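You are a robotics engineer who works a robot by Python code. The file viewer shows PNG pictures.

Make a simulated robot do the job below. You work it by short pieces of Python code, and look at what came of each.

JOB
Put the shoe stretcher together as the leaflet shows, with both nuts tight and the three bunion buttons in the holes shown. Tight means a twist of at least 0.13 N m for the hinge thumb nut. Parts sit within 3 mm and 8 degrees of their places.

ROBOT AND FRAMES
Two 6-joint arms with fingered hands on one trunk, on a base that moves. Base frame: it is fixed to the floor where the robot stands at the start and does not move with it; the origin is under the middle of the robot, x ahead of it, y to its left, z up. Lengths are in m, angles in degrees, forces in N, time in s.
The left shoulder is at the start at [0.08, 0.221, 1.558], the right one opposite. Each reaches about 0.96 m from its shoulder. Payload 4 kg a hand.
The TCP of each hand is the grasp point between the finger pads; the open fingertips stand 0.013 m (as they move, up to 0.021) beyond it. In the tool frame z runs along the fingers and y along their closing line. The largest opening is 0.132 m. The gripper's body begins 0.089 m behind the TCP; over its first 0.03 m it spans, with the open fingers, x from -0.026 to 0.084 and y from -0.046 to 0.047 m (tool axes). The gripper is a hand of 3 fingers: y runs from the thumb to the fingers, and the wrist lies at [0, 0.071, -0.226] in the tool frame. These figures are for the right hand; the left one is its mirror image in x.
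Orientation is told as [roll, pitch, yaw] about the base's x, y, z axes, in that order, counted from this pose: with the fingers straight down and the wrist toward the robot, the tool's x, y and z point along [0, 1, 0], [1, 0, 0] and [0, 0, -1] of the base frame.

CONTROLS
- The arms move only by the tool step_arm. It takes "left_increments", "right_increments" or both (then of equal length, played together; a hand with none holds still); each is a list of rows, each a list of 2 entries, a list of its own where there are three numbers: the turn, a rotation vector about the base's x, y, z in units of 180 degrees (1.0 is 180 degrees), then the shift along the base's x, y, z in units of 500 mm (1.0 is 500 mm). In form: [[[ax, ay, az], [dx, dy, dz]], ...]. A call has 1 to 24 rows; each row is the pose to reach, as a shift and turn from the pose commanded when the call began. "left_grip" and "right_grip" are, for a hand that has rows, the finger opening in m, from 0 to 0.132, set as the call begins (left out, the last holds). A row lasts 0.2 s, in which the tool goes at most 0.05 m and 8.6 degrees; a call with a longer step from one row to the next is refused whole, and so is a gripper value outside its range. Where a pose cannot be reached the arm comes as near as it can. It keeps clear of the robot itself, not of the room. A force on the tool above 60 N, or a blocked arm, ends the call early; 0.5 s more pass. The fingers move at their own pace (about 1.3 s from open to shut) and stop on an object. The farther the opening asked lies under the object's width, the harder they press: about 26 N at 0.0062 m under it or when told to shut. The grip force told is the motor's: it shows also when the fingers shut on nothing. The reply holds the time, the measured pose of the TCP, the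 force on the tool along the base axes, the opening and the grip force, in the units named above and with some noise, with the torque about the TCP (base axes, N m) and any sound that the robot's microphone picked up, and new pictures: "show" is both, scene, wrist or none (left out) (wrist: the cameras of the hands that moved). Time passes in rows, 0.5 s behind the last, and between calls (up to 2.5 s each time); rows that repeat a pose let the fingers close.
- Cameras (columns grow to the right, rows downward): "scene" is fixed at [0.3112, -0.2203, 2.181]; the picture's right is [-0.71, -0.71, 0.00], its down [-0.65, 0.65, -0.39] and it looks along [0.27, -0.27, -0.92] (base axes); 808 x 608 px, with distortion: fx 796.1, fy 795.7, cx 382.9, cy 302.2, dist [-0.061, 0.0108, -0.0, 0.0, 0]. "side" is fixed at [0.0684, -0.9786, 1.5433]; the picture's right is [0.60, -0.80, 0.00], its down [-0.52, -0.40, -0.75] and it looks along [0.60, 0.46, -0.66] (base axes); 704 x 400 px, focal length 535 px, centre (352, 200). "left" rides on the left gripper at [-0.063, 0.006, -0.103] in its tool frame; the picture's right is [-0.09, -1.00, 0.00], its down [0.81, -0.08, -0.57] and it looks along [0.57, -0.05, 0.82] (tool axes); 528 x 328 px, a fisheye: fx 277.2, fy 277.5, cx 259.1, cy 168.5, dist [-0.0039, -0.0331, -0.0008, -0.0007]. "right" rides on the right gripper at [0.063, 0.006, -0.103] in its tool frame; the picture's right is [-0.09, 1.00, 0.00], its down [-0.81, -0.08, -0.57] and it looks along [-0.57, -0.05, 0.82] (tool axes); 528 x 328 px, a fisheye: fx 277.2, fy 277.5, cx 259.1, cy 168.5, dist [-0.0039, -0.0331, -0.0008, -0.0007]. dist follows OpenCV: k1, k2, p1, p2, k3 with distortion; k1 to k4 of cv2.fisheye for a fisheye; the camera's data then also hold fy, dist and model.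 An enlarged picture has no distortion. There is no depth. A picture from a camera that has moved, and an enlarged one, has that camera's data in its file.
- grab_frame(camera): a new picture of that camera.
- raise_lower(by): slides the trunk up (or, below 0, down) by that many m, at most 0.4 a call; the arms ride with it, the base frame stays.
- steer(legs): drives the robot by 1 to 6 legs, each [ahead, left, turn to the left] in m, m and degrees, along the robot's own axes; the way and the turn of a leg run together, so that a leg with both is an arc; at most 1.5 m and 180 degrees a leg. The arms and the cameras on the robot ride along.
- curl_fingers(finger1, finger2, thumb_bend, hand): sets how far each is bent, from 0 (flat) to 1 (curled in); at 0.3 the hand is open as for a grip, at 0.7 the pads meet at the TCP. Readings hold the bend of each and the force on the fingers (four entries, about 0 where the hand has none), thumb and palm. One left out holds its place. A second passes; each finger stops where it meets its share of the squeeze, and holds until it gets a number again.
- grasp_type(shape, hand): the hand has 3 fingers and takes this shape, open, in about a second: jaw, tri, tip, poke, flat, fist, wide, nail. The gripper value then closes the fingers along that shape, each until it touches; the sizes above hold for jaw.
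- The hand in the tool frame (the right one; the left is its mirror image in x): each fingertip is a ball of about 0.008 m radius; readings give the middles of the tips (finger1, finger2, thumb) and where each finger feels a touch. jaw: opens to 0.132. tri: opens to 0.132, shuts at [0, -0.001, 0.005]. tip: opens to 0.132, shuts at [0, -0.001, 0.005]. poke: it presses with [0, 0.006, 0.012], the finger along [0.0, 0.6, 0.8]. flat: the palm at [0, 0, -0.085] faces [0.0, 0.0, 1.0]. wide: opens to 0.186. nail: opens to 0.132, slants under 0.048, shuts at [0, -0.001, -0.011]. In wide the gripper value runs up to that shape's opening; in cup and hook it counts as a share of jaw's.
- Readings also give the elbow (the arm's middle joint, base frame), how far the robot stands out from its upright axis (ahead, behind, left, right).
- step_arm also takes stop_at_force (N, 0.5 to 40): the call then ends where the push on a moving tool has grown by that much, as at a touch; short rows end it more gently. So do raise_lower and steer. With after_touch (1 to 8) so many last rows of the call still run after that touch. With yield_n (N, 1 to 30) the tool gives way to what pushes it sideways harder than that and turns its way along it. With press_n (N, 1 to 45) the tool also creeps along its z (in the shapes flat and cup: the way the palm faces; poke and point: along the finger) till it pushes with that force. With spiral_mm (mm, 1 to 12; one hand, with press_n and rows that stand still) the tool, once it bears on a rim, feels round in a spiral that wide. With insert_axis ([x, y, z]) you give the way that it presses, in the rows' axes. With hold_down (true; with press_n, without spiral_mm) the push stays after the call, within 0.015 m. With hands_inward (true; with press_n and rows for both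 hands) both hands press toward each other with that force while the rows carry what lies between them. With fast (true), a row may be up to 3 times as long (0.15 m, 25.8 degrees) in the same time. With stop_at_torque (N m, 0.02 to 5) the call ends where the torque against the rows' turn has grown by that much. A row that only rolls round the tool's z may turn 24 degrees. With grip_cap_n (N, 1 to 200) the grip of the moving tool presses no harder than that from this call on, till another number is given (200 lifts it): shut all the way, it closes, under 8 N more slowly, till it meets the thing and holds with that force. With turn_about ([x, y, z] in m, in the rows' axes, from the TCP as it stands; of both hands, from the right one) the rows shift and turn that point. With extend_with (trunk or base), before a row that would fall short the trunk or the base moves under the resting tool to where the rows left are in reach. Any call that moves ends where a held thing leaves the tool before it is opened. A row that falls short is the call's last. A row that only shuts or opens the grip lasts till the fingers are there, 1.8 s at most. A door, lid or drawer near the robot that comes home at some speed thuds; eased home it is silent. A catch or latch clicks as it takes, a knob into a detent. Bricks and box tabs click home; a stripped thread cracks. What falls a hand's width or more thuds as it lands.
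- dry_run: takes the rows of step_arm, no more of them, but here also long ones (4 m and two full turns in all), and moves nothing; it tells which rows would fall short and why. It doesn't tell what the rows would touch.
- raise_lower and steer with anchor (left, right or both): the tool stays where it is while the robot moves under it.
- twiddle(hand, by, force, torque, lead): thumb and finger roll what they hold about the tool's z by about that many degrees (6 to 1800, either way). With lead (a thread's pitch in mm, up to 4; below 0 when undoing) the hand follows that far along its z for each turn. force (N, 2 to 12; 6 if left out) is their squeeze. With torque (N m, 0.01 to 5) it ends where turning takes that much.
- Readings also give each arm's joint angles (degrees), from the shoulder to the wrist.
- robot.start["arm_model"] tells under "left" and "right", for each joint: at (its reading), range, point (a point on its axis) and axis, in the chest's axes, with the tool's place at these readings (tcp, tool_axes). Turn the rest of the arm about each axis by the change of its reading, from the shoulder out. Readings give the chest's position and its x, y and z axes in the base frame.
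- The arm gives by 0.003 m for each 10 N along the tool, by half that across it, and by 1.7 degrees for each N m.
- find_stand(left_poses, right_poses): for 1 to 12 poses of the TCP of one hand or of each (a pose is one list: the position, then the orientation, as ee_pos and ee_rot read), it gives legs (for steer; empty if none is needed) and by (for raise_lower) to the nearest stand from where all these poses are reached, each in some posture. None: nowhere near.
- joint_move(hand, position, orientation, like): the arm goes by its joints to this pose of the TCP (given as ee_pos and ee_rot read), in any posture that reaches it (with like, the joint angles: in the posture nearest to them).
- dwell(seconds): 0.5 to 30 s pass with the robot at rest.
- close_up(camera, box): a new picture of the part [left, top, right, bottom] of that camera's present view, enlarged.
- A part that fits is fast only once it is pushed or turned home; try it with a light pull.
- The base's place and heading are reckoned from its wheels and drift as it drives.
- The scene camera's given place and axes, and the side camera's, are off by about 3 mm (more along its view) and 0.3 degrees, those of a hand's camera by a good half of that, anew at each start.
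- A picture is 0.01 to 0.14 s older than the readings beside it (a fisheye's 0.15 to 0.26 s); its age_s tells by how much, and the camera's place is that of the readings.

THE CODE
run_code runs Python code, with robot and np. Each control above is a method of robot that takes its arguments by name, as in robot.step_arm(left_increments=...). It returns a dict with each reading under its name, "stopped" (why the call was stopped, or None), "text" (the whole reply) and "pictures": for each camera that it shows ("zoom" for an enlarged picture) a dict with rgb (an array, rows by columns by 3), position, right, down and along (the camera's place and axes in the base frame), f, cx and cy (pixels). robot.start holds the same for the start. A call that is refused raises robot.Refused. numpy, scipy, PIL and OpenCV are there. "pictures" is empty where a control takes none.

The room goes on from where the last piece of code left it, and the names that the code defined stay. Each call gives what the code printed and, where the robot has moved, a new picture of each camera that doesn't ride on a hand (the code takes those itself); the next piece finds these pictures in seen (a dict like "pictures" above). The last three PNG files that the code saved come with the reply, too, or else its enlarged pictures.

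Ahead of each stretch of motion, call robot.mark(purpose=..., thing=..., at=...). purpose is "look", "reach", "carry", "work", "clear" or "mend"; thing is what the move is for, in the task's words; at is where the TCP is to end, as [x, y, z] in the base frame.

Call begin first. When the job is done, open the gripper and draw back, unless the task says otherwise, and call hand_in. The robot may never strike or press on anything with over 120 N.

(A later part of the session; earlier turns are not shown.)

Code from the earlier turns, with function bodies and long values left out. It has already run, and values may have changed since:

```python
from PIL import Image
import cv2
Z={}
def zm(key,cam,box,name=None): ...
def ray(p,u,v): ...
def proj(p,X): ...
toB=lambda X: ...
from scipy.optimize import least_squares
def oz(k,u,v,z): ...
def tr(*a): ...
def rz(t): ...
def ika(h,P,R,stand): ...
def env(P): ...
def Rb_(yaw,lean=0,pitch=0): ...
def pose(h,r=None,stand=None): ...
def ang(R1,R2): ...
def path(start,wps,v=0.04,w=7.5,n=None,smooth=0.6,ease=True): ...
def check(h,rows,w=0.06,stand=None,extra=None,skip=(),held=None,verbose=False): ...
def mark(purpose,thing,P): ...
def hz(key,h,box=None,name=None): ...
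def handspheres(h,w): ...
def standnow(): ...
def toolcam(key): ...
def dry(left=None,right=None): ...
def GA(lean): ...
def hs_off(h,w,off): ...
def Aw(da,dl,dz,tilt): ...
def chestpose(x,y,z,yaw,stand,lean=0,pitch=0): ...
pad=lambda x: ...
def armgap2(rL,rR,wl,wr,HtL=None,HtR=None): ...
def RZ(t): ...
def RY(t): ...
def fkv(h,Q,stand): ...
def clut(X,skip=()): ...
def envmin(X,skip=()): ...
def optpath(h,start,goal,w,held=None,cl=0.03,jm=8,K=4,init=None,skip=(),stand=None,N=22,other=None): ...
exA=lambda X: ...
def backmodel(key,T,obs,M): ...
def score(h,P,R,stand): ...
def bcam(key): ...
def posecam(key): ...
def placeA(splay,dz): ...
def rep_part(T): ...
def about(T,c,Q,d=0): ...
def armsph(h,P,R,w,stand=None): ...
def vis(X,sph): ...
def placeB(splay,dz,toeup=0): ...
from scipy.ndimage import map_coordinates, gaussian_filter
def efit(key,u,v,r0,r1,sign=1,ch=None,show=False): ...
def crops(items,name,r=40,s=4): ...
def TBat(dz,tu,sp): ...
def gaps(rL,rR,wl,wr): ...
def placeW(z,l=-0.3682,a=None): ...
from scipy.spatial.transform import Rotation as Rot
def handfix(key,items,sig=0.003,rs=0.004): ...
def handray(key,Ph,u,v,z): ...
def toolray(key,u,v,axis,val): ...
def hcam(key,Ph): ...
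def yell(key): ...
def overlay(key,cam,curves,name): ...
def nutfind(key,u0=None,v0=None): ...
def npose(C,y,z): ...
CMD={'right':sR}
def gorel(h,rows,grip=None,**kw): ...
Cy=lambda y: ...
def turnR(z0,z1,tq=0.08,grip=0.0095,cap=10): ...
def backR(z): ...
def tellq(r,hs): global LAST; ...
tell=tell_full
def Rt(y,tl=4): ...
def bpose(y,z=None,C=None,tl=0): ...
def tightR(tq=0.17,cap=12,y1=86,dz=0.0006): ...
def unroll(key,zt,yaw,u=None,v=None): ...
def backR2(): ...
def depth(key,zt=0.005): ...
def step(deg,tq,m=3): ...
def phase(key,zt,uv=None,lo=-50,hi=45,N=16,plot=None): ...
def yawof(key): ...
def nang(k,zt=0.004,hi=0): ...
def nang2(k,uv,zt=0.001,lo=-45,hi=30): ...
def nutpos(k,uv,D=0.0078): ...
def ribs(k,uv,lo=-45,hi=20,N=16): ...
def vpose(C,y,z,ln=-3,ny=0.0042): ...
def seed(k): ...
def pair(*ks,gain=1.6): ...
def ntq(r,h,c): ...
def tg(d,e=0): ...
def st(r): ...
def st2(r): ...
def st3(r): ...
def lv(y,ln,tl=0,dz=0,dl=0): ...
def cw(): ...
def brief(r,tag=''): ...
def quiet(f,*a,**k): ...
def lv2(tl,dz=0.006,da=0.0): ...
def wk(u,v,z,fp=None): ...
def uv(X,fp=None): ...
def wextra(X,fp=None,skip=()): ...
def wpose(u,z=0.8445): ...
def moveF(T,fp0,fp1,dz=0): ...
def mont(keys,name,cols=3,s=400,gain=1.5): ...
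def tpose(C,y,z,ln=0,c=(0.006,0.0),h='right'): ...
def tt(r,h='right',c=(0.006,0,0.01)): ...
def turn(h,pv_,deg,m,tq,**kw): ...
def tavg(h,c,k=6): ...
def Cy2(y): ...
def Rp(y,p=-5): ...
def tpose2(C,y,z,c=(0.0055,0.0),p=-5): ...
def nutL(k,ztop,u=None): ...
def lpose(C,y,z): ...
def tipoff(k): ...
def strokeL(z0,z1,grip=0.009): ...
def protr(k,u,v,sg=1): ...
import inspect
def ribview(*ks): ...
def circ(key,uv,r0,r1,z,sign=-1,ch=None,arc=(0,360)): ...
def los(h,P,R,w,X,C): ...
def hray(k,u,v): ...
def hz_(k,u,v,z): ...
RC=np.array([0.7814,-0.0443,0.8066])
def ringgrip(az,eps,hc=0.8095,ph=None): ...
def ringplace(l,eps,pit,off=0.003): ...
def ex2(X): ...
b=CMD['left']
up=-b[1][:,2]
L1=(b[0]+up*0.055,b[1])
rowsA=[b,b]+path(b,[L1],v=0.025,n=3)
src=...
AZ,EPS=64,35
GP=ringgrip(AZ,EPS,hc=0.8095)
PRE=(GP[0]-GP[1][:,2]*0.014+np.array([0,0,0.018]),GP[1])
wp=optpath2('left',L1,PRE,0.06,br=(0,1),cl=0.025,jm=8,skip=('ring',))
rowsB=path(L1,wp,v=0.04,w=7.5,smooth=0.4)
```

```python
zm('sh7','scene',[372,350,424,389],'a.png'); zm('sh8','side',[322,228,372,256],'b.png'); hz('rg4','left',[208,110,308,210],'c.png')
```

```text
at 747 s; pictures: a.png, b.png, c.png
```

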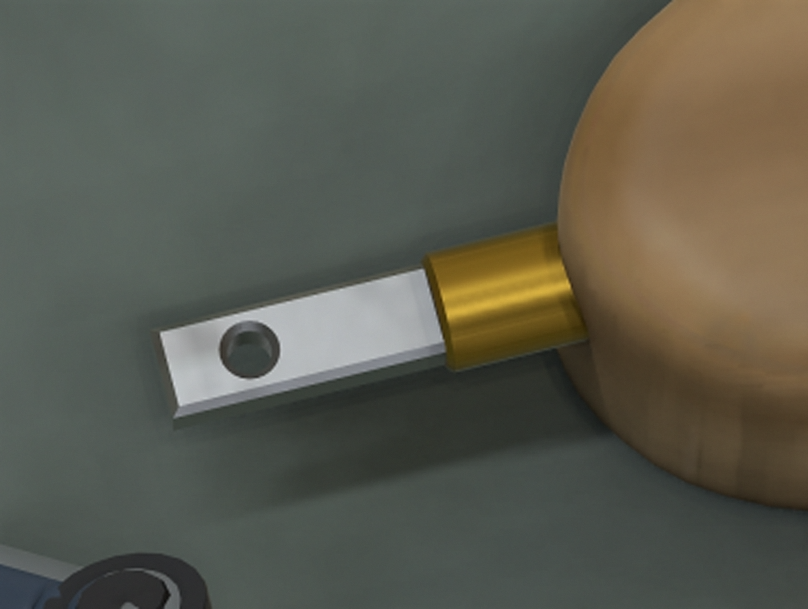

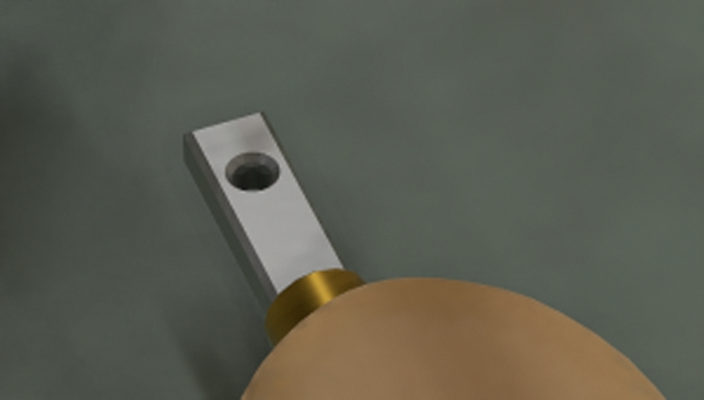

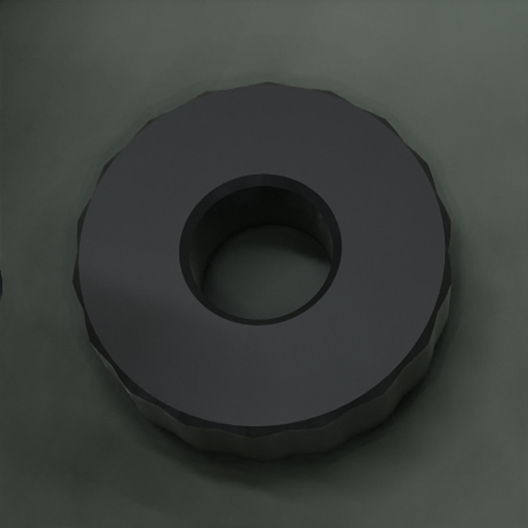

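```python
for nm,a_ in (('hole',(249.5,349.5,252,171)),('far',(160,332,260,112)),('near',(179,406,193,132))):
    print(nm,tr('sh7',a_[0],a_[1],'sh8',a_[2],a_[3]))
circ('sh7',(249.5,349.5),24,36,0.8297,sign=1)
print('bush',[oz('sh7',u,v,0.8257).round(4) for u,v in [(430,256),(553,226),(455,370),(585,340)]],'end',oz('sh7',441,300,0.833),'heel',oz('sh7',566,272,0.833))
def circfit(key,c0,n0,circs,win=6,fixn=False,name=None,its=3,mask=None):
    "circs: (radius, offset along n, sign of outward gradient, arc). pose in the frame of cam"
    cam=key if isinstance(key,dict) else toolcam(key); g=gaussian_filter(cam['rgb'].astype(float).sum(2),1.0); c=np.array(c0,float); nn=np.array(n0,float)/np.linalg.norm(n0)
    e1=np.cross(nn,[0,1,0.]); e1/=np.linalg.norm(e1); e2=np.cross(nn,e1)
    def pts(x,r_,off,th):
        Q=Rot.from_rotvec(x[3]*e1+x[4]*e2).as_matrix(); return c+x[:3]+(np.outer(np.cos(th),e1)*r_+np.outer(np.sin(th),e2)*r_+nn*off)@Q.T
    x=np.zeros(5)
    for it in range(its):
        obs=[]
        for r_,off,sg in circs:
            th=np.radians(np.arange(0,360,5.)); p=proj(cam,pts(x,r_,off,th)); t=proj(cam,pts(x,r_,off,th+0.01))-p; nr=np.c_[t[:,1],-t[:,0]]; nr/=np.linalg.norm(nr,axis=1)[:,None]
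            nr*=np.sign(((p-p.mean(0))*nr).sum(1))[:,None]; s=np.arange(-win,win,0.25)/(1 if it==0 else 1.5*it); q=[];wt=[]
            for pi,ni in zip(p,nr):
                d=np.gradient(map_coordinates(g,[pi[1]+s*ni[1],pi[0]+s*ni[0]],order=1,mode='nearest'),s); d=d*sg if sg else np.abs(d); i=d.argmax(); q.append(pi+s[i]*ni); wt.append(float(d[i]>1.5 and 0<i<len(s)-1 and (mask is None or mask(pi))))
            obs.append((r_,off,th,np.array(q),nr,np.array(wt)))
        f=lambda x:np.concatenate([((proj(cam,pts(x,r_,off,th))-q)*nr).sum(1)*wt for r_,off,th,q,nr,wt in obs]+[x[3:]*(2000 if fixn else 5)])
        s_=least_squares(f,x,loss='cauchy',f_scale=0.6,x_scale=[1e-3]*3+[1e-2]*2); x=s_.x
    Q=Rot.from_rotvec(x[3]*e1+x[4]*e2).as_matrix(); res=np.abs(s_.fun[:-2]); print('fit res %.2f n %d'%(np.median(res[res>0]),(res>0).sum()))
    if name:
        im=np.clip(cam['rgb']*1.5,0,255).astype(np.uint8).copy()
        for r_,off,sg in circs:
            for p in proj(cam,pts(x,r_,off,np.radians(np.arange(0,360,10.)))): cv2.circle(im,(int(round(p[0])),int(round(p[1]))),1,(255,0,0),-1)
        Image.fromarray(im).save(name)
    return c+x[:3],Q@nn
P,R=pose('left'); c0=R.T@(np.r_[RC[:2],0.8126]-P); n0=R.T@np.array([0,0,1.])
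print(proj(toolcam('rg4'),c0[None]))
o,d=ray(toolcam('rg4'),261,250); c1=o+d*((c0-o)@n0)/(d@n0)
ct,nt=circfit('rg4',c1,n0,[(0.01996,0,-1),(0.008875,0,1)],win=8,name='a.png')
print('ring top in tool',ct,'expected',c0,'bench',P+R@ct,'normal',R@nt,'CMD',CMD['left'][0],P)
```

```text
hole (array([ 0.8002, -0.1464,  0.8293]), [0.09, 0.09])
far (array([ 0.8051, -0.1365,  0.8293]), [0.04, 0.04])
near (array([ 0.7956, -0.1364,  0.829 ]), [0.05, 0.05])
sh7 centre [ 0.8002 -0.1464] D 7.34 mm res 0.02
bush [array([ 0.8073, -0.171 ,  0.8257]), array([ 0.8072, -0.1864,  0.8257]), array([ 0.7926, -0.1701,  0.8257]), array([ 0.7922, -0.1863,  0.8257])] end [ 0.7993 -0.17    0.833 ] heel [ 0.7989 -0.1856  0.833 ]
[[276.8476 231.0331]]
fit res 0.20 n 133
ring top in tool [0.0198 0.0007 0.0283] expected [ 0.0174 -0.0009  0.0282] bench [ 0.7795 -0.0429  0.8109] normal [ 0.0134 -0.0136  0.9998] CMD [ 0.7714 -0.0506  0.8429] [ 0.7708 -0.0525  0.8429]
at 747 s; pictures: a.png
```

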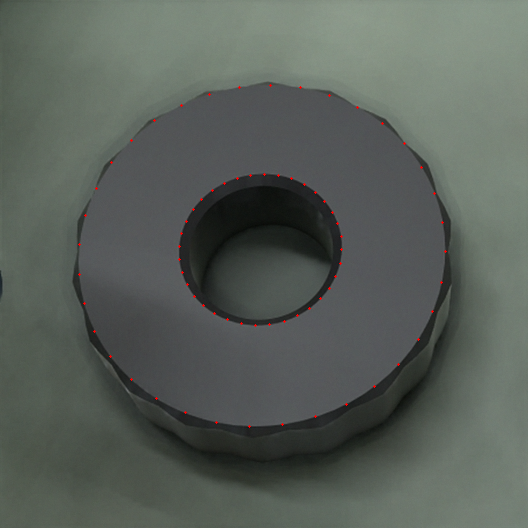

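```python
P,R=pose('left'); nb=R.T@np.array([0,0,1.]); ctop=np.array([0.0057,-0.0003,0.0042])+nb*0.0035
dlt=R@(ct-ctop); print(dlt)
b=CMD['left']; G=b[0]+dlt
rows=path(b,[(G+[0,0,0.012],b[1]),(G+[0,0,0.004],b[1])],v=0.012,n=3)
mark('reach','black ring',G); r=gorel('left',rows,0.047,stop_at_force=3)
if not r['stopped']:
    rows=[(G+[0,0,0.004-0.0012*k],b[1]) for k in range(1,6)]
    r=gorel('left',rows,stop_at_force=1.5); tt(r,'left'); GZ=G
hz('rg5','left',[178,70,348,240],'a.png'); zm('rg6','side',[285,195,345,229],'b.png')
```

```text
[ 0.0089  0.0088 -0.0285]
left t=748.9 [ 0.7799 -0.0423  0.8185] yaw 108.8 lean -31.8 pitch -47.4 F [ 0.3 -1.1  1.3] M [-0.03 -0.04  0.01] w 0.0472 g 0.0 ff [0.1, 0.1, 0.0, 0.0, 1.7, 0.0] q [-14.8, -13.7, 0.0, 76.9, -111.7, 25.9, -156.5]
  > left joints allow a turn about the tool's z of: [40.0, -10.0]
  > stops so far: 1, the hardest at 66 N
left t=749.9 [ 0.7799 -0.0423  0.8184] yaw 108.8 lean -31.7 pitch -47.4 F [-0.2  0.3 -0.1] M [ 0.01 -0.01 -0.01] w 0.0464 g 0.1 ff [0.0, 0.1, 0.1, 0.0, 0.8, 0.1] q [-14.8, -13.7, 0.0, 77.0, -112.0, 26.0, -156.1]
STOPPED: stopped in row 2 (left hand): the force on the tool changed by as much as was asked; the commanded pose now lies on the row's line, as far along as the tool got
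  > left joints allow a turn about the tool's z of: [40.0, -10.0]
  > stops so far: 1, the hardest at 66 N
  > stopped in row 2 (left hand): the force on the tool changed by as much as was asked; the commanded pose now lies on the row's line, as far along as the tool got
  tips [[-12.2, 31.3, 5.2], [11.6, 30.9, 5.0], [-0.3, -32.2, 3.5]] touch [None, None, [5.4, -34.6, 14.9]] bend [0.56, 0.56, 0.56] T -0.012
at 750 s; pictures: scene, side, a.png, b.png
```

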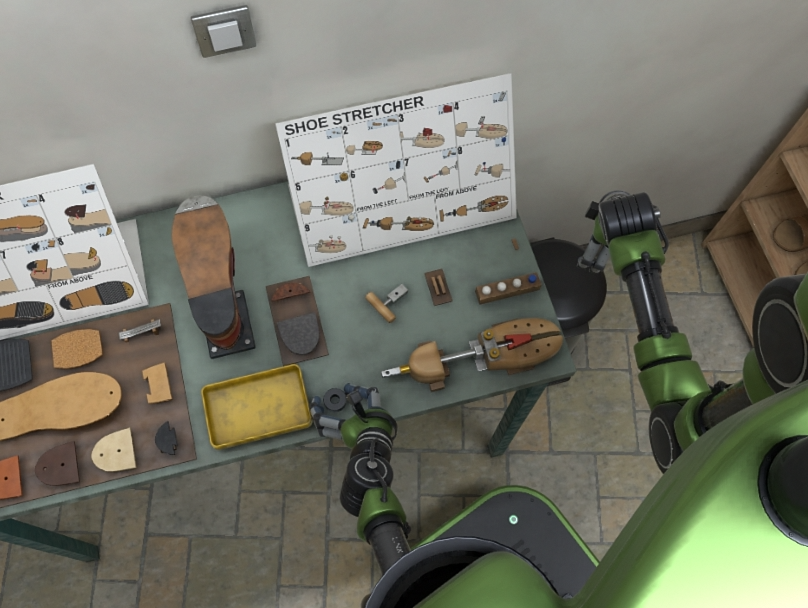

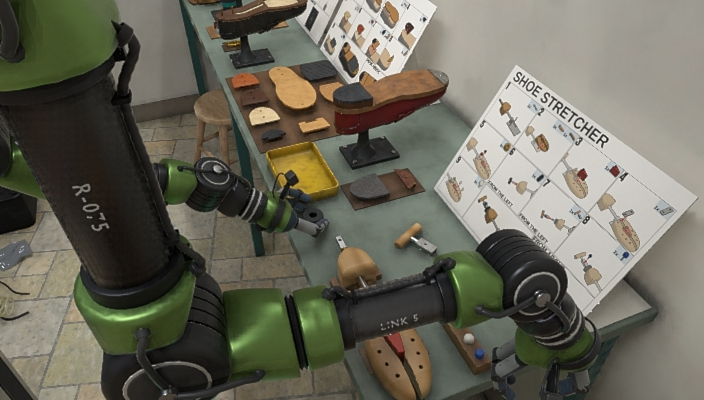

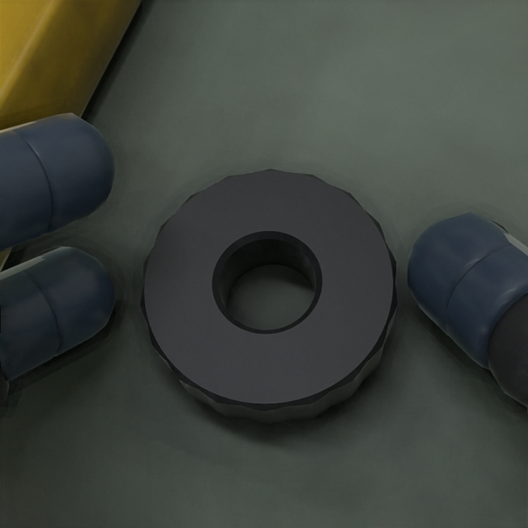

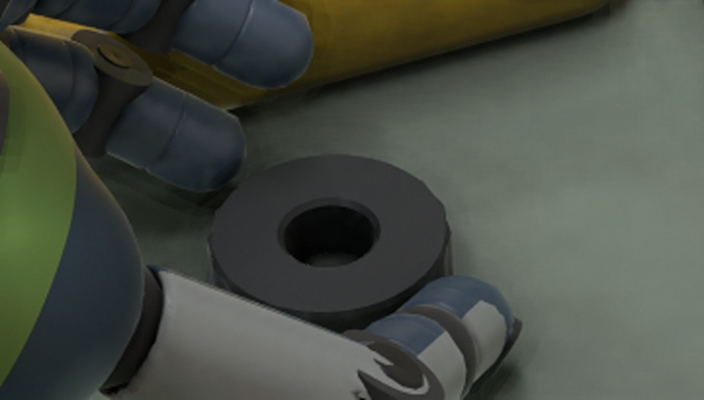

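```python
P,R=pose('left'); nb=R.T@np.array([0,0,1.]); o,d=ray(toolcam('rg5'),267,283); c0=R.T@(np.array([0.7795,-0.0429,0.8109])-P); c1=o+d*((c0-o)@nb)/(d@nb)
ct,nt=circfit('rg5',c1,nb,[(0.01996,0,-1),(0.008875,0,1)],win=6,fixn=True,name='a.png')
print('ring top tool',ct*1000,'bench',P+R@ct,'nb',nb)
for nm,p in (('f2',(11.8,31,4.8)),('th',(-0.2,-32,3.8)),('nail touch',(5.4,-34.6,14.9))):
    v=np.array(p)/1000-ct; print(nm,'height over ring top %.1f'%(v@nb*1000),'horizontal',(R@v*1000)[:2].round(1))
for az in (40,45,50,55,60,64,70):
  print(az,[(eps,[s[0][3:].round().tolist() for s in ika('left',*ringgrip(az,eps),standnow())]) for eps in (18,24,30)])
```

```text
fit res 0.14 n 128
ring top tool [ 5.7335 -1.5545  4.7186] bench [ 0.7804 -0.0424  0.8108] nb [-0.7994  0.1703 -0.5762]
f2 height over ring top 0.6 horizontal [-13.9  30. ]
th height over ring top 0.1 horizontal [ 12.5 -28.4]
nail touch height over ring top -11.2 horizontal [ 18.2 -27.2]
40 [(18, [[-121.0, -28.0, -133.0], [59.0, 28.0, 47.0]]), (24, [[-107.0, -21.0, -144.0], [73.0, 21.0, 36.0]]), (30, [[-84.0, -15.0, -165.0], [96.0, 15.0, 15.0]])]
45 [(18, [[-134.0, -23.0, -125.0], [46.0, 23.0, 55.0]]), (24, [[-121.0, -14.0, -135.0], [59.0, 14.0, 45.0]]), (30, [[-86.0, -8.0, -168.0], [94.0, 8.0, 12.0]])]
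50 [(18, [[-153.0, -19.0, -109.0], [27.0, 19.0, 71.0]]), (24, [[-150.0, -9.0, -110.0], [30.0, 9.0, 70.0]]), (30, [[-76.0, -0.0, 179.0], [104.0, 0.0, -1.0]])]
55 [(18, [[179.0, -18.0, -87.0], [-1.0, 18.0, 93.0]]), (24, [[157.0, -9.0, -62.0], [-23.0, 9.0, 118.0]]), (30, [[88.0, -7.0, 10.0], [-92.0, 7.0, -170.0]])]
60 [(18, [[151.0, -20.0, -63.0], [-29.0, 20.0, 117.0]]), (24, [[123.0, -14.0, -32.0], [-57.0, 14.0, 148.0]]), (30, [[86.0, -15.0, 7.0], [-94.0, 15.0, -173.0]])]
64 [(18, [[133.0, -24.0, -50.0], [-47.0, 24.0, 130.0]]), (24, [[109.0, -20.0, -23.0], [-71.0, 20.0, 157.0]]), (30, [[84.0, -21.0, 5.0], [-96.0, 21.0, -175.0]])]
70 [(18, [[115.0, -32.0, -38.0], [-65.0, 32.0, 142.0]]), (24, [[98.0, -30.0, -18.0], [-82.0, 30.0, 162.0]]), (30, [[81.0, -31.0, 3.0], [-99.0, 31.0, -177.0]])]
at 750 s; pictures: a.png
```

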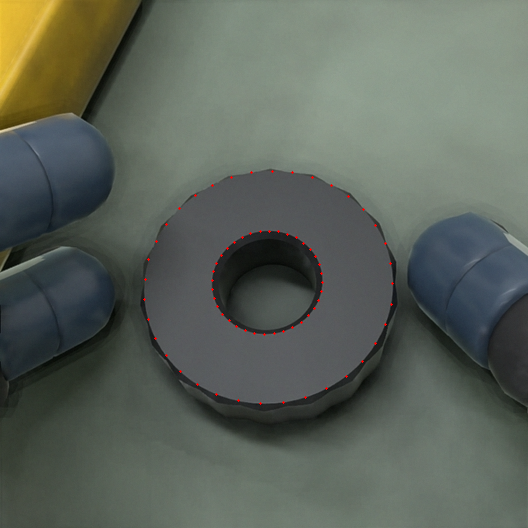

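```python
RCr=(P+R@ct)   # ring top centre in reading coords
CMD['left']=pose('left'); b=CMD['left']; gc=np.array([0.0058,-0.0004,0.0043])
def ringgrip2(az,eps,dz,ph):
    Rr=rz(-az)@Rb_(180,-(90-eps))@rz(ph); return RCr+[0,0,dz]-Rr@gc,Rr
st_=standnow(); G2=ringgrip2(46,19,-0.0028,13.0)
q0=ika('left',*b,st_)[1][0]; q1=ika('left',*G2,st_)[0][0]; print(q0.round(),q1.round())
m=6; rows=[]; u_=np.array([0.08,0.27,0.5,0.73,0.92,1.0]); dzs=[0.003,0.004,0.004,0.003,0.001,-0.0003]
Rs=fkv('left',np.array([q0+(q1-q0)*u for u in u_]),st_)[1]
rows=[(RCr+[0,0,dz]-Rr@gc,Rr) for Rr,dz in zip(Rs,dzs)]
check('left',rows,0.047,extra=ex2,skip=('table',),verbose=True)
S=handspheres('left',0.047); X=G2[0]+[0.001,-0.0019,0.0018]+S[:,:3]@G2[1].T; E={**env(X),**ex2(X)}
print(((E['table']-S[:,3])*1000).round(1)); print(((E['w_rod']-S[:,3])*1000).round(1)); print([round(ang(a_[1],b_[1]),1) for a_,b_ in zip([b]+rows,rows)])
dry(left=rows)
for e_ in (19,): print([[s[0].round() for s in ika('left',*ringplace(l,e_,0),st_)] for l in (-0.12,-0.177)])
```

```text
[ -15.  -13.   76. -112.   26. -156.] [ -35.   -7.   59. -136.  -20. -123.]
0 [ 0.7807 -0.0434  0.821 ] [ -17.  -13.   77. -118.   22. -148.] 24 (0.0065, 'tray', 14) [ 0.3  -0.09  1.15]
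1 [ 0.7808 -0.0437  0.8219] [ -22.  -13.   77. -135.   14. -129.] 29 (0.0095, 'tray', 15) [ 0.31 -0.08  1.15]
2 [ 0.7807 -0.0441  0.8219] [-28. -11.  74. 179.   6. -81.] -15 (0.0112, 'tray', 16) [ 0.31 -0.08  1.15]
3 [ 0.7803 -0.0444  0.8208] [ -32.  -10.   69.  -95.   -8. -165.] 7 (0.0125, 'tray', 16) [ 0.32 -0.08  1.15]
4 [ 0.7798 -0.0446  0.8187] [ -34.   -8.   63. -127.  -16. -133.] 37 (0.0132, 'tray', 16) [ 0.34 -0.08  1.15]
5 [ 0.7795 -0.0446  0.8174] [ -35.   -7.   60. -135.  -20. -124.] 29 (0.0133, 'tray', 16) [ 0.34 -0.08  1.14]
left 6 rows; margin -15, min elbow 60, max dq 314, clearance (0.0065, 'tray', 14, 0) end q [ -35.   -7.   60. -135.  -20. -124.]
[118.7  90.9  65.5  21.4  27.6  35.8  40.1 104.1  90.9 103.5  20.9  33.9  27.   21.   10.9   7.    3.2  52.4  47.2  42.6  33.   29.2  25.3  28.5
  19.3  10.    4.1   2.5   0.8]
[170.8 140.9 113.1  51.7  66.   82.   83.6  96.1  95.  117.   91.7  97.6 103.8 114.3 112.8 112.5 113.3  94.3 100.7 111.5 110.5 110.8 112.4  46.3
  26.7  12.9  36.7  49.3  61.8]
[np.float64(2.5), np.float64(5.4), np.float64(6.0), np.float64(6.0), np.float64(5.4), np.float64(2.4)]
left hand would fall short: row 4, 5, 6 (row 4: joint 4 at its end (1 is at the shoulder); short by 0.003 m and 7.0 degrees; another posture of the arm reaches the last pose; with extend_with the robot looks for a place from which the rows are in reach)
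[[array([-12.,   3.,  74.,  41., -46., 144.]), array([ -12.,    3.,   74., -139.,   46.,  -36.])], [array([-20.,   3.,  75.,  36., -41., 154.]), array([ -20.,    3.,   75., -144.,   41.,  -26.])]]
at 750 s; pictures: scene, side
```

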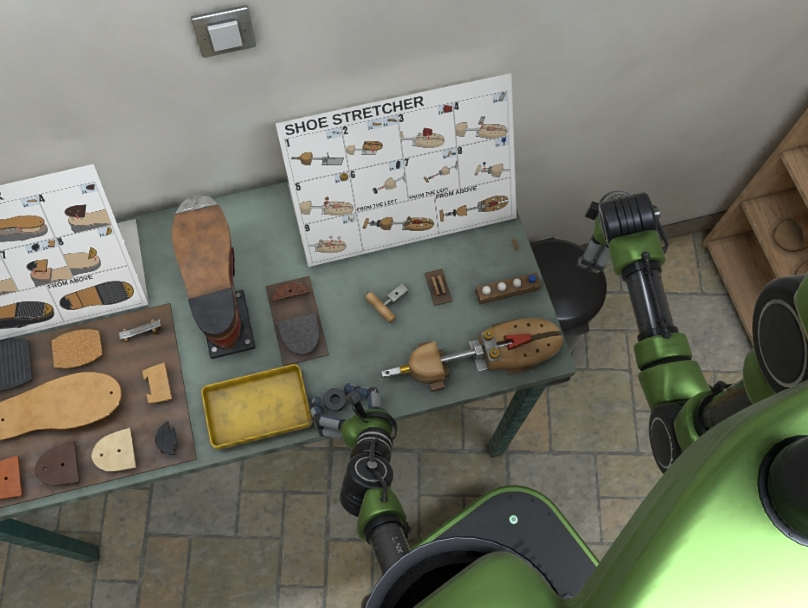

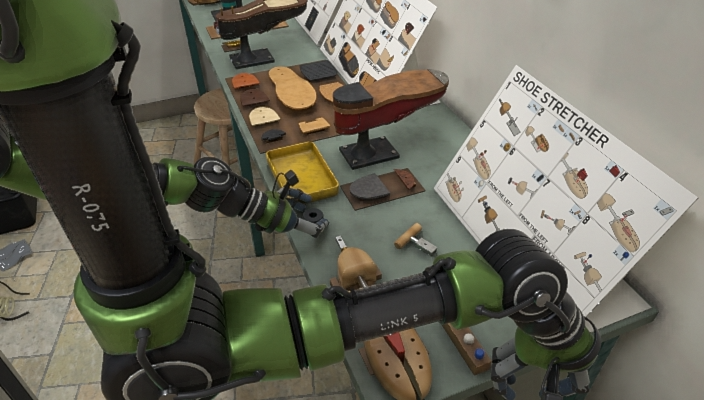

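```python
def wristpath(h,q0,q1,us,pts,c,st_):
    out=[];Qs=[]
    for u,X in zip(us,pts):
        q=q0+(q1-q0)*u
        def f(x):
            P_,R_=fkv(h,np.r_[x,q[3:]][None],st_)[:2]; return P_[0]+R_[0]@c-X
        x=least_squares(f,q[:3],x_scale=10,xtol=1e-12,ftol=1e-12,gtol=1e-12).x; P_,R_=fkv(h,np.r_[x,q[3:]][None],st_)[:2]; out.append((P_[0],R_[0])); Qs.append(np.r_[x,q[3:]])
    return out,np.array(Qs)
rows,Qs=wristpath('left',q0,q1,u_,[RCr+[0,0,dz] for dz in dzs],gc,st_); print(Qs.round())
check('left',rows,0.047,extra=ex2,skip=('table',),verbose=True)
for T in rows: print([( (T[0]+T[1]@np.array(p)-RCr)*1000).round(1) for p in ((0.0118,0.031,0.0048),(-0.0002,-0.032,0.0038),(0.005,-0.0346,0.0149),(0.017,0.034,0.016))])
print([round(ang(a_[1],b_[1]),1) for a_,b_ in zip([b]+rows,rows)])
dry(left=rows)
```

```text
[[ -17.  -13.   77. -114.   23. -154.]
 [ -21.  -13.   76. -119.   14. -147.]
 [ -26.  -12.   72. -124.    3. -140.]
 [ -31.  -10.   68. -130.   -8. -132.]
 [ -34.   -8.   62. -134.  -16. -126.]
 [ -35.   -7.   59. -136.  -20. -123.]]
0 [ 0.7806 -0.0434  0.821 ] [ -17.  -13.   77. -114.   23. -154.] 18 (0.006, 'tray', 14) [ 0.3  -0.09  1.15]
1 [ 0.7805 -0.0437  0.8219] [ -21.  -13.   76. -119.   14. -147.] 25 (0.0089, 'tray', 15) [ 0.3  -0.08  1.15]
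2 [ 0.7803 -0.0441  0.8219] [ -26.  -12.   72. -124.    3. -140.] 32 (0.0106, 'tray', 16) [ 0.31 -0.08  1.15]
3 [ 0.78   -0.0444  0.8208] [ -31.  -10.   68. -130.   -8. -132.] 34 (0.012, 'tray', 16) [ 0.32 -0.08  1.15]
4 [ 0.7796 -0.0445  0.8187] [ -34.   -8.   62. -134.  -16. -126.] 30 (0.013, 'tray', 16) [ 0.34 -0.08  1.15]
5 [ 0.7795 -0.0446  0.8174] [ -35.   -7.   59. -136.  -20. -123.] 28 (0.0133, 'tray', 16) [ 0.34 -0.08  1.14]
left 6 rows; margin 18, min elbow 59, max dq 11, clearance (0.006, 'tray', 14, 0) end q [ -35.   -7.   59. -136.  -20. -123.]
[array([-13.9,  28.8,   3.8]), array([ 14. , -28.9,   2.1]), array([ 19.9, -27.3,  -8.8]), array([-9.9, 35.6, -6.1])]
[array([-15.8,  27.7,   5.9]), array([ 15.9, -27.9,   2.1]), array([ 21.9, -25.3,  -8.6]), array([-12. ,  35.3,  -3.6])]
[array([-18. ,  26.3,   6.4]), array([ 18.1, -26.5,   1.6]), array([ 24.4, -23. ,  -8.7]), array([-14.4,  34.6,  -2.5])]
[array([-19.9,  25. ,   5.1]), array([ 20. , -25.1,   0.9]), array([ 26.6, -20.8,  -8.8]), array([-16.3,  33.8,  -3.3])]
[array([-21.1,  23.9,   2.3]), array([ 21.3, -24.1,  -0.3]), array([ 28.3, -19.3,  -9.5]), array([-17.4,  33.1,  -5.7])]
[array([-21.6,  23.6,   0.5]), array([ 21.7, -23.7,  -1.2]), array([ 28.9, -18.7, -10.1]), array([-17.8,  32.9,  -7.3])]
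[np.float64(2.0), np.float64(4.8), np.float64(5.8), np.float64(5.8), np.float64(4.7), np.float64(1.9)]
every row is in reach
at 750 s; pictures: scene, side
```

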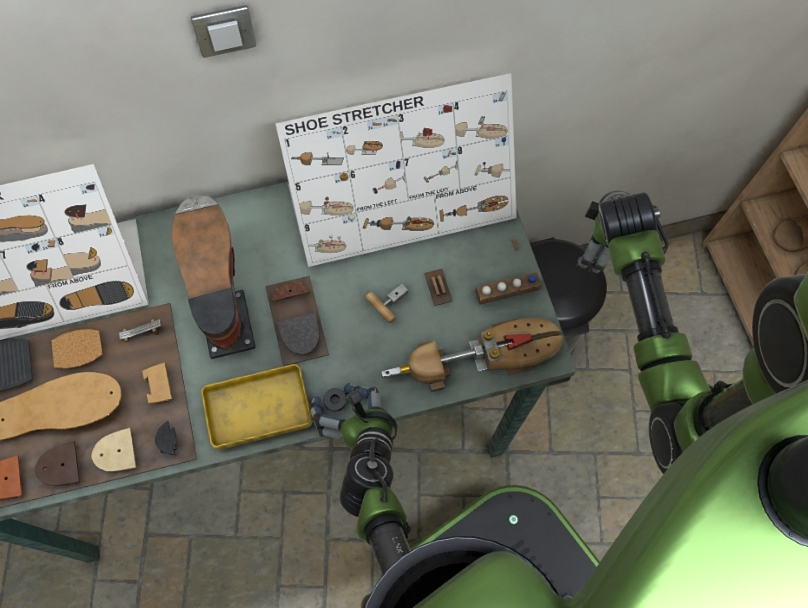

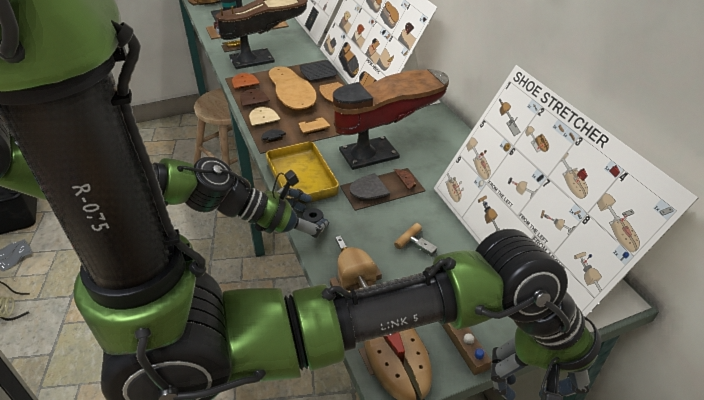

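```python
G2=ringgrip2(46,19,-0.0028,15.0); q1=ika('left',*G2,st_)[0][0]
dzs=[0.004,0.007,0.007,0.005,0.002,-0.0005]
rows,Qs=wristpath('left',q0,q1,u_,[RCr+[0,0,dz] for dz in dzs],gc,st_); print(Qs.round())
T=rows[-1]; print([( (T[0]+T[1]@np.array(p)-RCr)*1000).round(1) for p in ((0.0118,0.031,0.0048),(-0.0002,-0.032,0.0038),(0.005,-0.0346,0.0149),(0.017,0.034,0.016))])
if dry(left=rows):
    mark('mend','black ring',G2[0]); r=gorel('left',rows,stop_at_force=4); tt(r,'left')
    hz('rg7','left',[178,70,348,240],'a.png'); zm('rg8','side',[285,195,345,229],'b.png')
```

```text
[[ -17.  -13.   77. -114.   23. -154.]
 [ -21.  -13.   76. -118.   14. -149.]
 [ -26.  -12.   73. -123.    4. -142.]
 [ -30.  -11.   68. -127.   -7. -136.]
 [ -33.   -9.   63. -131.  -15. -130.]
 [ -35.   -7.   60. -133.  -19. -128.]]
[array([-21.3,  23.8,   1.4]), array([ 21.4, -23.9,  -2.4]), array([ 28.5, -18.8, -11.4]), array([-17.6,  33.2,  -6.3])]
every row is in reach
left t=751.5 [ 0.7799 -0.0461  0.8178] yaw 129.1 lean -64.1 pitch -43.0 F [ 0.9 -0.3  0.5] M [-0.02 -0.09 -0.01] w 0.0474 g 0.0 ff [0.0, 0.1, 0.1, 0.1, 0.7, 0.0] q [-35.3, -8.1, 0.0, 60.9, -131.0, -19.0, -129.8]
  > left joints allow a turn about the tool's z of: [0.0, -60.0]
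  > stops so far: 1, the hardest at 66 N
  tips [[-12.2, 31.3, 5.2], [11.6, 30.9, 5.0], [0.2, -32.5, 4.1]] touch [None, None, [6.1, -36.4, 13.7]] bend [0.56, 0.56, 0.56] T -0.003
at 752 s; pictures: scene, side, a.png, b.png
```

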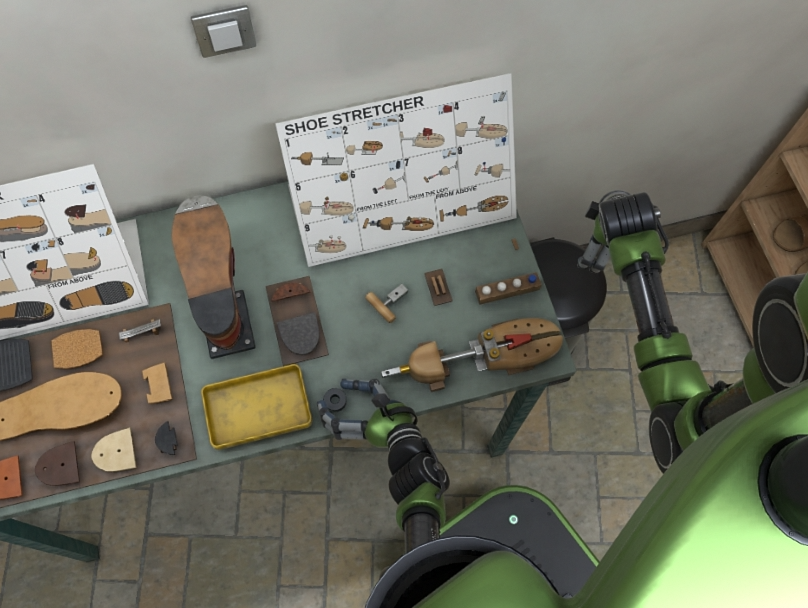

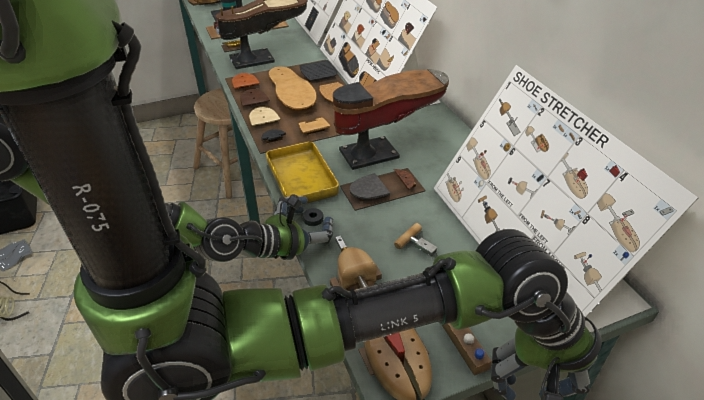

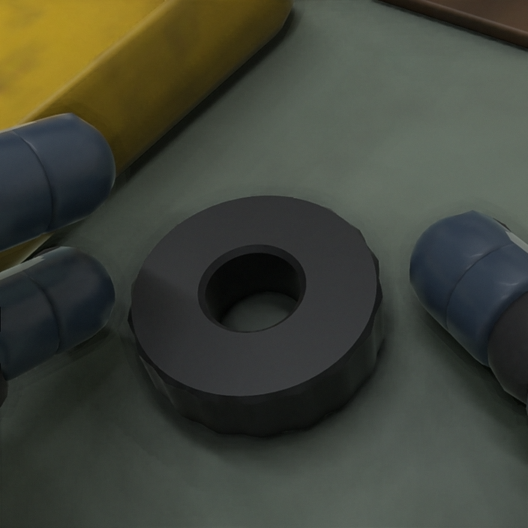

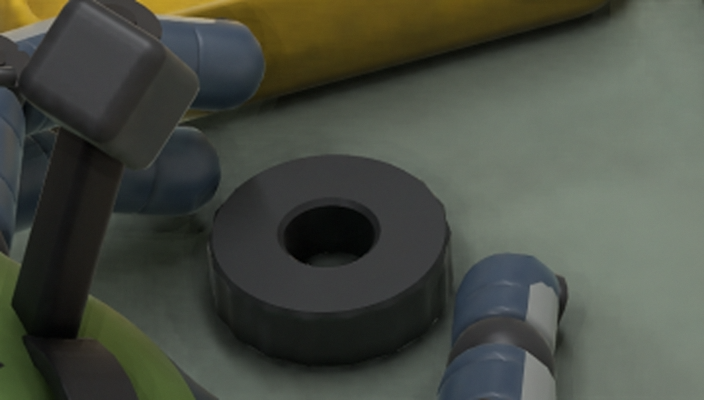

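```python
P,R=pose('left'); nb=R.T@np.array([0,0,1.]); o,d=ray(toolcam('rg7'),252,288); c0=R.T@(RCr-P); c1=o+d*((c0-o)@nb)/(d@nb)
ct,nt=circfit('rg7',c1,nb,[(0.01996,0,-1),(0.008875,0,1)],win=7,fixn=True,name='a.png')
print('ring top tool',ct*1000,'bench',P+R@ct,'nb',nb)
for nm,p in (('f2',(11.8,31,4.8)),('th',(0,-32.2,3.9)),('nail touch',(6.1,-36.4,13.7)),('f2c',(11.8,26.5,4.8)),('thc',(0,-26.5,3.9))):
    v=np.array(p)/1000-ct; print(nm,'height over ring top %.1f'%(v@nb*1000),'horizontal',(R@v*1000)[:2].round(1))
print(CMD['left'][0],P)
```

```text
fit res 0.22 n 111
ring top tool [7.0176 0.7959 4.6635] bench [ 0.7798 -0.0427  0.8101] nb [-0.9151  0.2453 -0.3202]
f2 height over ring top 3.0 horizontal [-20.3  22.7]
th height over ring top -1.4 horizontal [ 22.5 -25.1]
nail touch height over ring top -11.2 horizontal [ 29.3 -22. ]
f2c height over ring top 1.9 horizontal [-17.5  19.3]
thc height over ring top -0.0 horizontal [ 19.  -20.8]
[ 0.7796 -0.0448  0.8171] [ 0.7799 -0.0461  0.8178]
at 752 s; pictures: a.png
```

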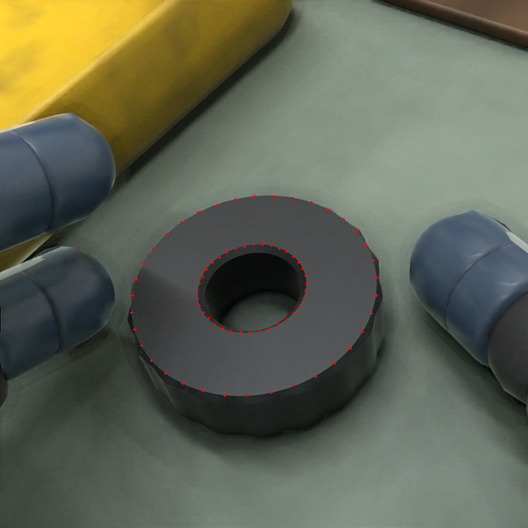

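```python
b=CMD['left']; thp=b[0]+b[1]@np.array([0,-0.0322,0.0039])
def rollz(T,c,deg,d=0): return about(T,c,Rot.from_rotvec(T[1][:,2]*np.radians(deg)).as_matrix(),d)
T=rollz(b,thp,-5.8)
for Tt in (b,T): print([((Tt[0]+Tt[1]@np.array(p)/1000-(b[0]+b[1]@ct))*1000).round(1) for p in ((11.8,31,4.8),(0,-32.2,3.9),(6.1,-36.4,13.7),(11.8,26.5,4.8),(0,-26.5,3.9))])
mid=(T[0]+T[1]@np.array([0.0059,0,0.00435]))-(b[0]+b[1]@ct); print(mid)
dd=np.r_[-mid[:2],0]; rows=[rollz(b,thp,-5.8*u,dd*u) for u in (0.5,1.0)]
check('left',rows,0.047,extra=ex2,skip=('table',),verbose=True)
S=handspheres('left',0.047); X=rows[-1][0]+[0.0016,-0.0016,0.0025]+S[:,:3]@rows[-1][1].T; E={**env(X),**ex2(X)}
print(((E['table']-S[:,3])*1000).round(1)); print(((E['w_rod']-S[:,3])*1000).round(1)); dry(left=rows)
```

```text
[array([-20.3,  22.7,   2.8]), array([ 22.5, -25.1,  -1.3]), array([ 29.3, -22.1, -11. ]), array([-17.5,  19.3,   1.8]), array([ 19. , -20.8,   0.1])]
[array([-21.9,  21.3,  -3.3]), array([ 22.5, -25.1,  -1.3]), array([ 29.8, -22.5, -10.8]), array([-19.,  18.,  -4.]), array([ 18.8, -20.9,  -0.4])]
[-0.0001 -0.0014 -0.0022]
0 [ 0.779  -0.0441  0.8156] [ -35.   -7.   59. -138.  -21. -120.] 26 (0.0123, 'tray', 22) [ 0.34 -0.08  1.14]
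1 [ 0.7785 -0.0435  0.8141] [ -35.   -7.   57. -142.  -24. -114.] 22 (0.0107, 'tray', 22) [ 0.35 -0.08  1.14]
left 2 rows; margin 22, min elbow 57, max dq 6, clearance (0.0107, 'tray', 22, 1) end q [ -35.   -7.   57. -142.  -24. -114.]
[117.5  90.   64.8  22.4  27.4  34.8  39.6 104.3  90.9 103.2  19.4  32.1  24.6  17.6   7.9   4.4   0.9  50.7  44.7  39.3  30.3  26.8  23.3  30.1
  21.6  13.2   6.8   4.8   2.9]
[171.5 141.6 113.7  52.1  66.7  83.   84.2  99.9  97.9 119.7  90.6  98.4 104.9 115.5 113.7 113.3 114.   96.2 102.8 113.7 112.8 113.  114.5  46.6
  27.   13.9  38.3  50.8  63.3]
every row is in reach
at 752 s; pictures: scene, side
```

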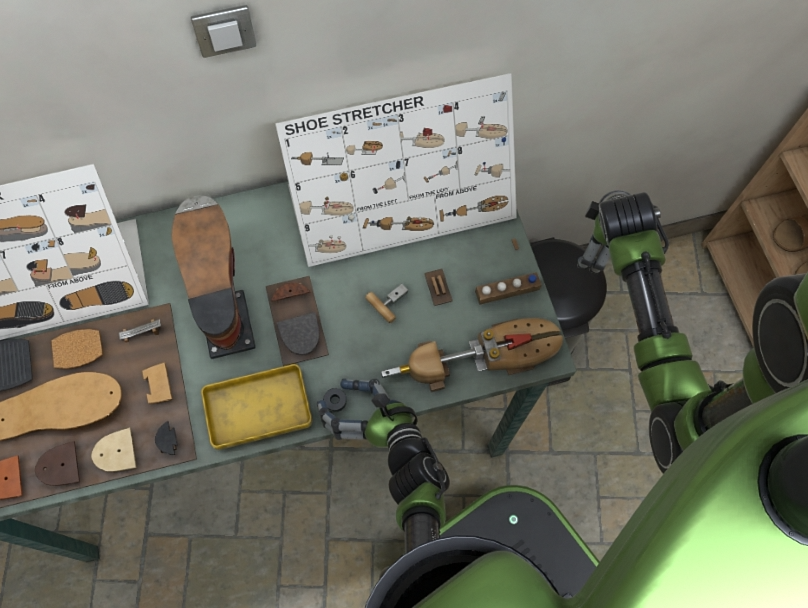

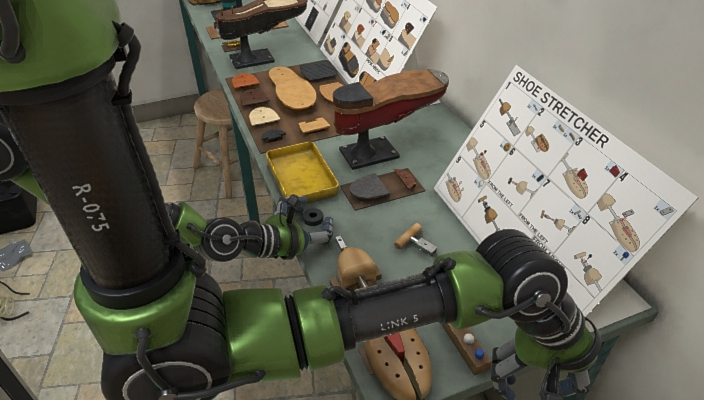

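```python
rows=[rollz(b,thp,-4.2*u,dd*u) for u in (0.5,1.0)]
mark('reach','black ring',rows[-1][0]); r=gorel('left',rows); tt(r,'left')
if abs(toB(r['left_force'])[2])<5:
    b=CMD['left']; rows=[(b[0]+[0,0,-0.0007],b[1]),(b[0]+[0,0,-0.0013],b[1]),(b[0]+[0,0,-0.0013],b[1])]
    r=gorel('left',rows,0.034,grip_cap_n=14); tt(r,'left')
hz('rg9','left',[178,70,348,240],'a.png'); zm('rg10','side',[285,195,345,229],'b.png')
def ringnow(key,uv,name='a.png',fixn=False,c0=None,n0=None,win=7):
    P,R=pose('left',Z[key]['r']); n0=R.T@np.array([0,0,1.]) if n0 is None else n0; c0=np.array([0.004,0,0.004]) if c0 is None else c0
    o,d=ray(toolcam(key),*uv); c1=o+d*((c0-o)@n0)/(d@n0)
    c,nn=circfit(key,c1,n0,[(0.01996,0,-1),(0.008875,0,1)],win=win,fixn=fixn,name=name); r_=Z[key]['r']; tp=np.array(r_['left_fingertips'])
    print('ring top tool',(c*1000).round(2),'n',nn.round(4),'tips over top',((tp-c)@nn*1000).round(1),'radial',(np.linalg.norm(np.cross(tp-c,nn),axis=1)*1000).round(1),'n bench',(R@nn).round(3))
    return c,nn
```

```text
left t=752.5 [ 0.7792 -0.0451  0.8153] yaw 130.6 lean -64.3 pitch -43.0 F [ 0.1 -1.2  2.1] M [-0.06 -0.08  0.  ] w 0.0474 g 0.1 ff [0.0, 0.0, 0.0, 0.0, 2.5, 0.0] q [-35.5, -7.4, 0.0, 58.1, -138.8, -23.1, -118.5]
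  > left joints allow a turn about the tool's z of: [0.0, -50.0]
  > stops so far: 1, the hardest at 66 N
  tips [[-12.2, 31.3, 5.2], [11.6, 30.9, 5.0], [-0.2, -32.0, 4.3]] touch [None, None, [5.6, -35.5, 12.7]] bend [0.56, 0.56, 0.56] T 0.006
left t=754.1 [ 0.7791 -0.0433  0.8145] yaw 130.6 lean -64.2 pitch -43.0 F [-0.6  0.4  2.5] M [0.07 0.06 0.03] w 0.0336 g 2.1 ff [0.0, 5.2, 0.0, 0.0, 2.4, 0.1] q [-35.3, -7.2, 0.0, 57.9, -138.8, -23.0, -118.8]
  > left joints allow a turn about the tool's z of: [0.0, -50.0]
  > stops so far: 1, the hardest at 66 N
  tips [[-12.1, 21.7, 4.4], [12.5, 28.4, 5.0], [0.5, -25.6, 4.7]] touch [None, [13.6, 25.2, 9.3], [1.3, -17.6, 5.0]] bend [0.62, 0.58, 0.6] T 0.025
at 754 s; pictures: scene, side, a.png, b.png
```

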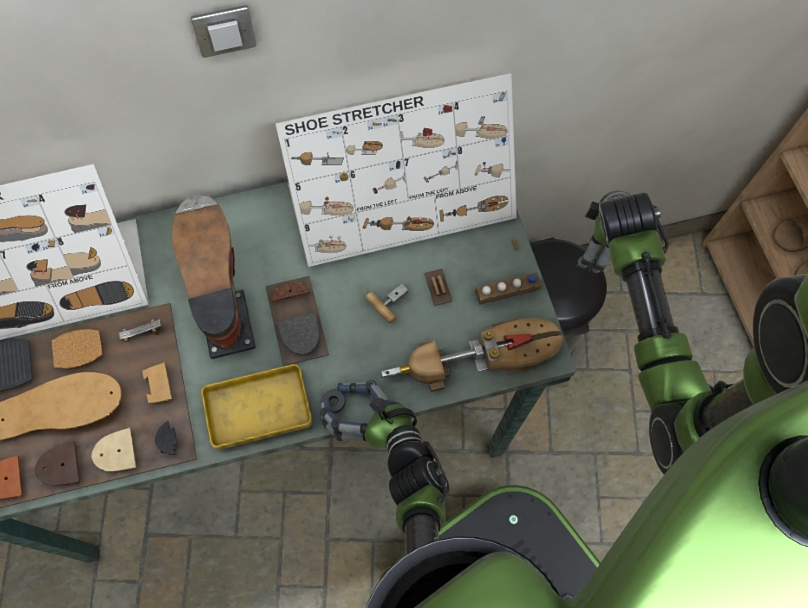

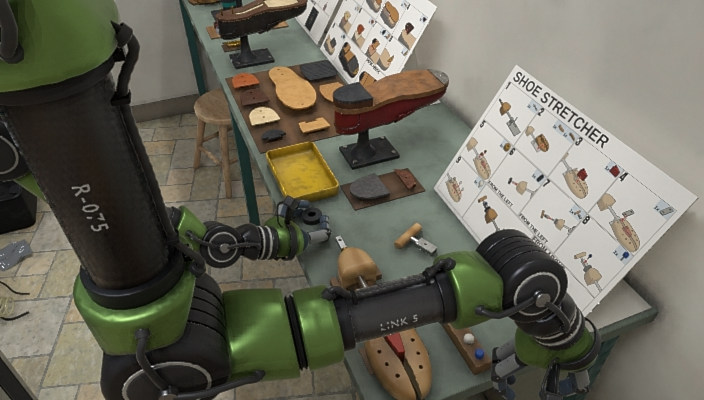

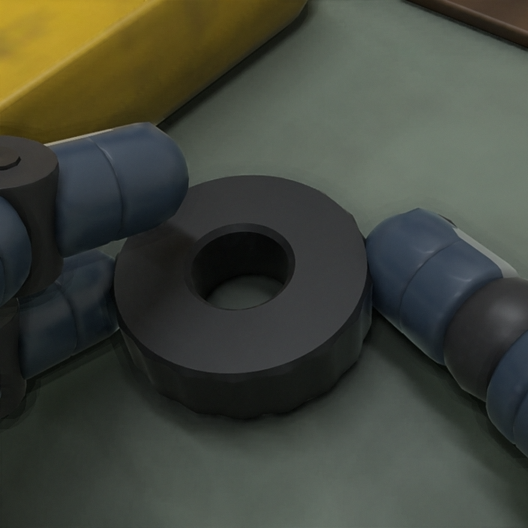

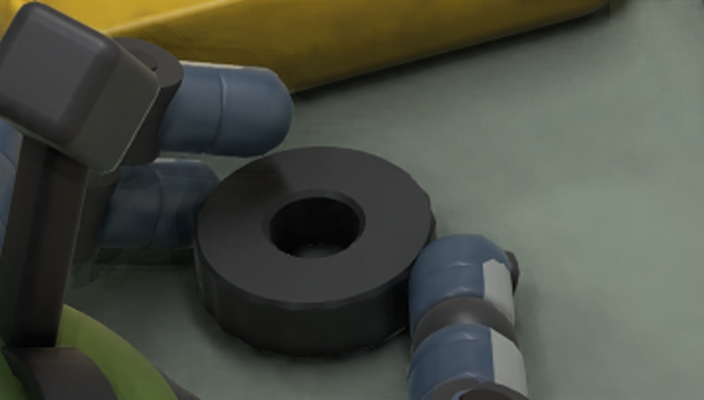

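```python
mark('reach','black ring',CMD['left'][0])
r=robot.curl_fingers(finger1=0.60,finger2=0.615,thumb_bend=0.625,hand='left'); tell(r,['left']); tt(r,'left')
hz('rg11','left',[178,70,348,240]); zm('rg12','side',[285,195,345,229],'b.png')
ringnow('rg11',(243,266));
```

```text
left t=755.3 [ 0.7795 -0.0432  0.8145] yaw 130.6 lean -64.2 pitch -43.0 F [0.4 0.3 2.8] M [0.08 0.04 0.01] w 0.0332 g 7.3 ff [0.0, 8.2, 0.1, 0.0, 5.7, 0.0] q [-35.2, -7.2, 0.0, 57.9, -139.0, -23.0, -118.6]
  > stops so far: 1, the hardest at 66 N
  tips [[-12.7, 24.2, 4.9], [12.4, 30.3, 6.5], [0.4, -23.7, 4.1]] touch [None, [12.3, 26.5, 7.9], [0.4, -16.5, 4.7]] bend [0.6, 0.57, 0.61] T 0.011
fit res 0.36 n 55
ring top tool [2.56 3.61 3.33] n [-0.9651  0.124  -0.2304] tips over top [16.9 -6.9 -1.5] radial [19.3 27.8 27.4] n bench [0.105 0.023 0.994]
at 755 s; pictures: scene, side, b.png, a.png
```

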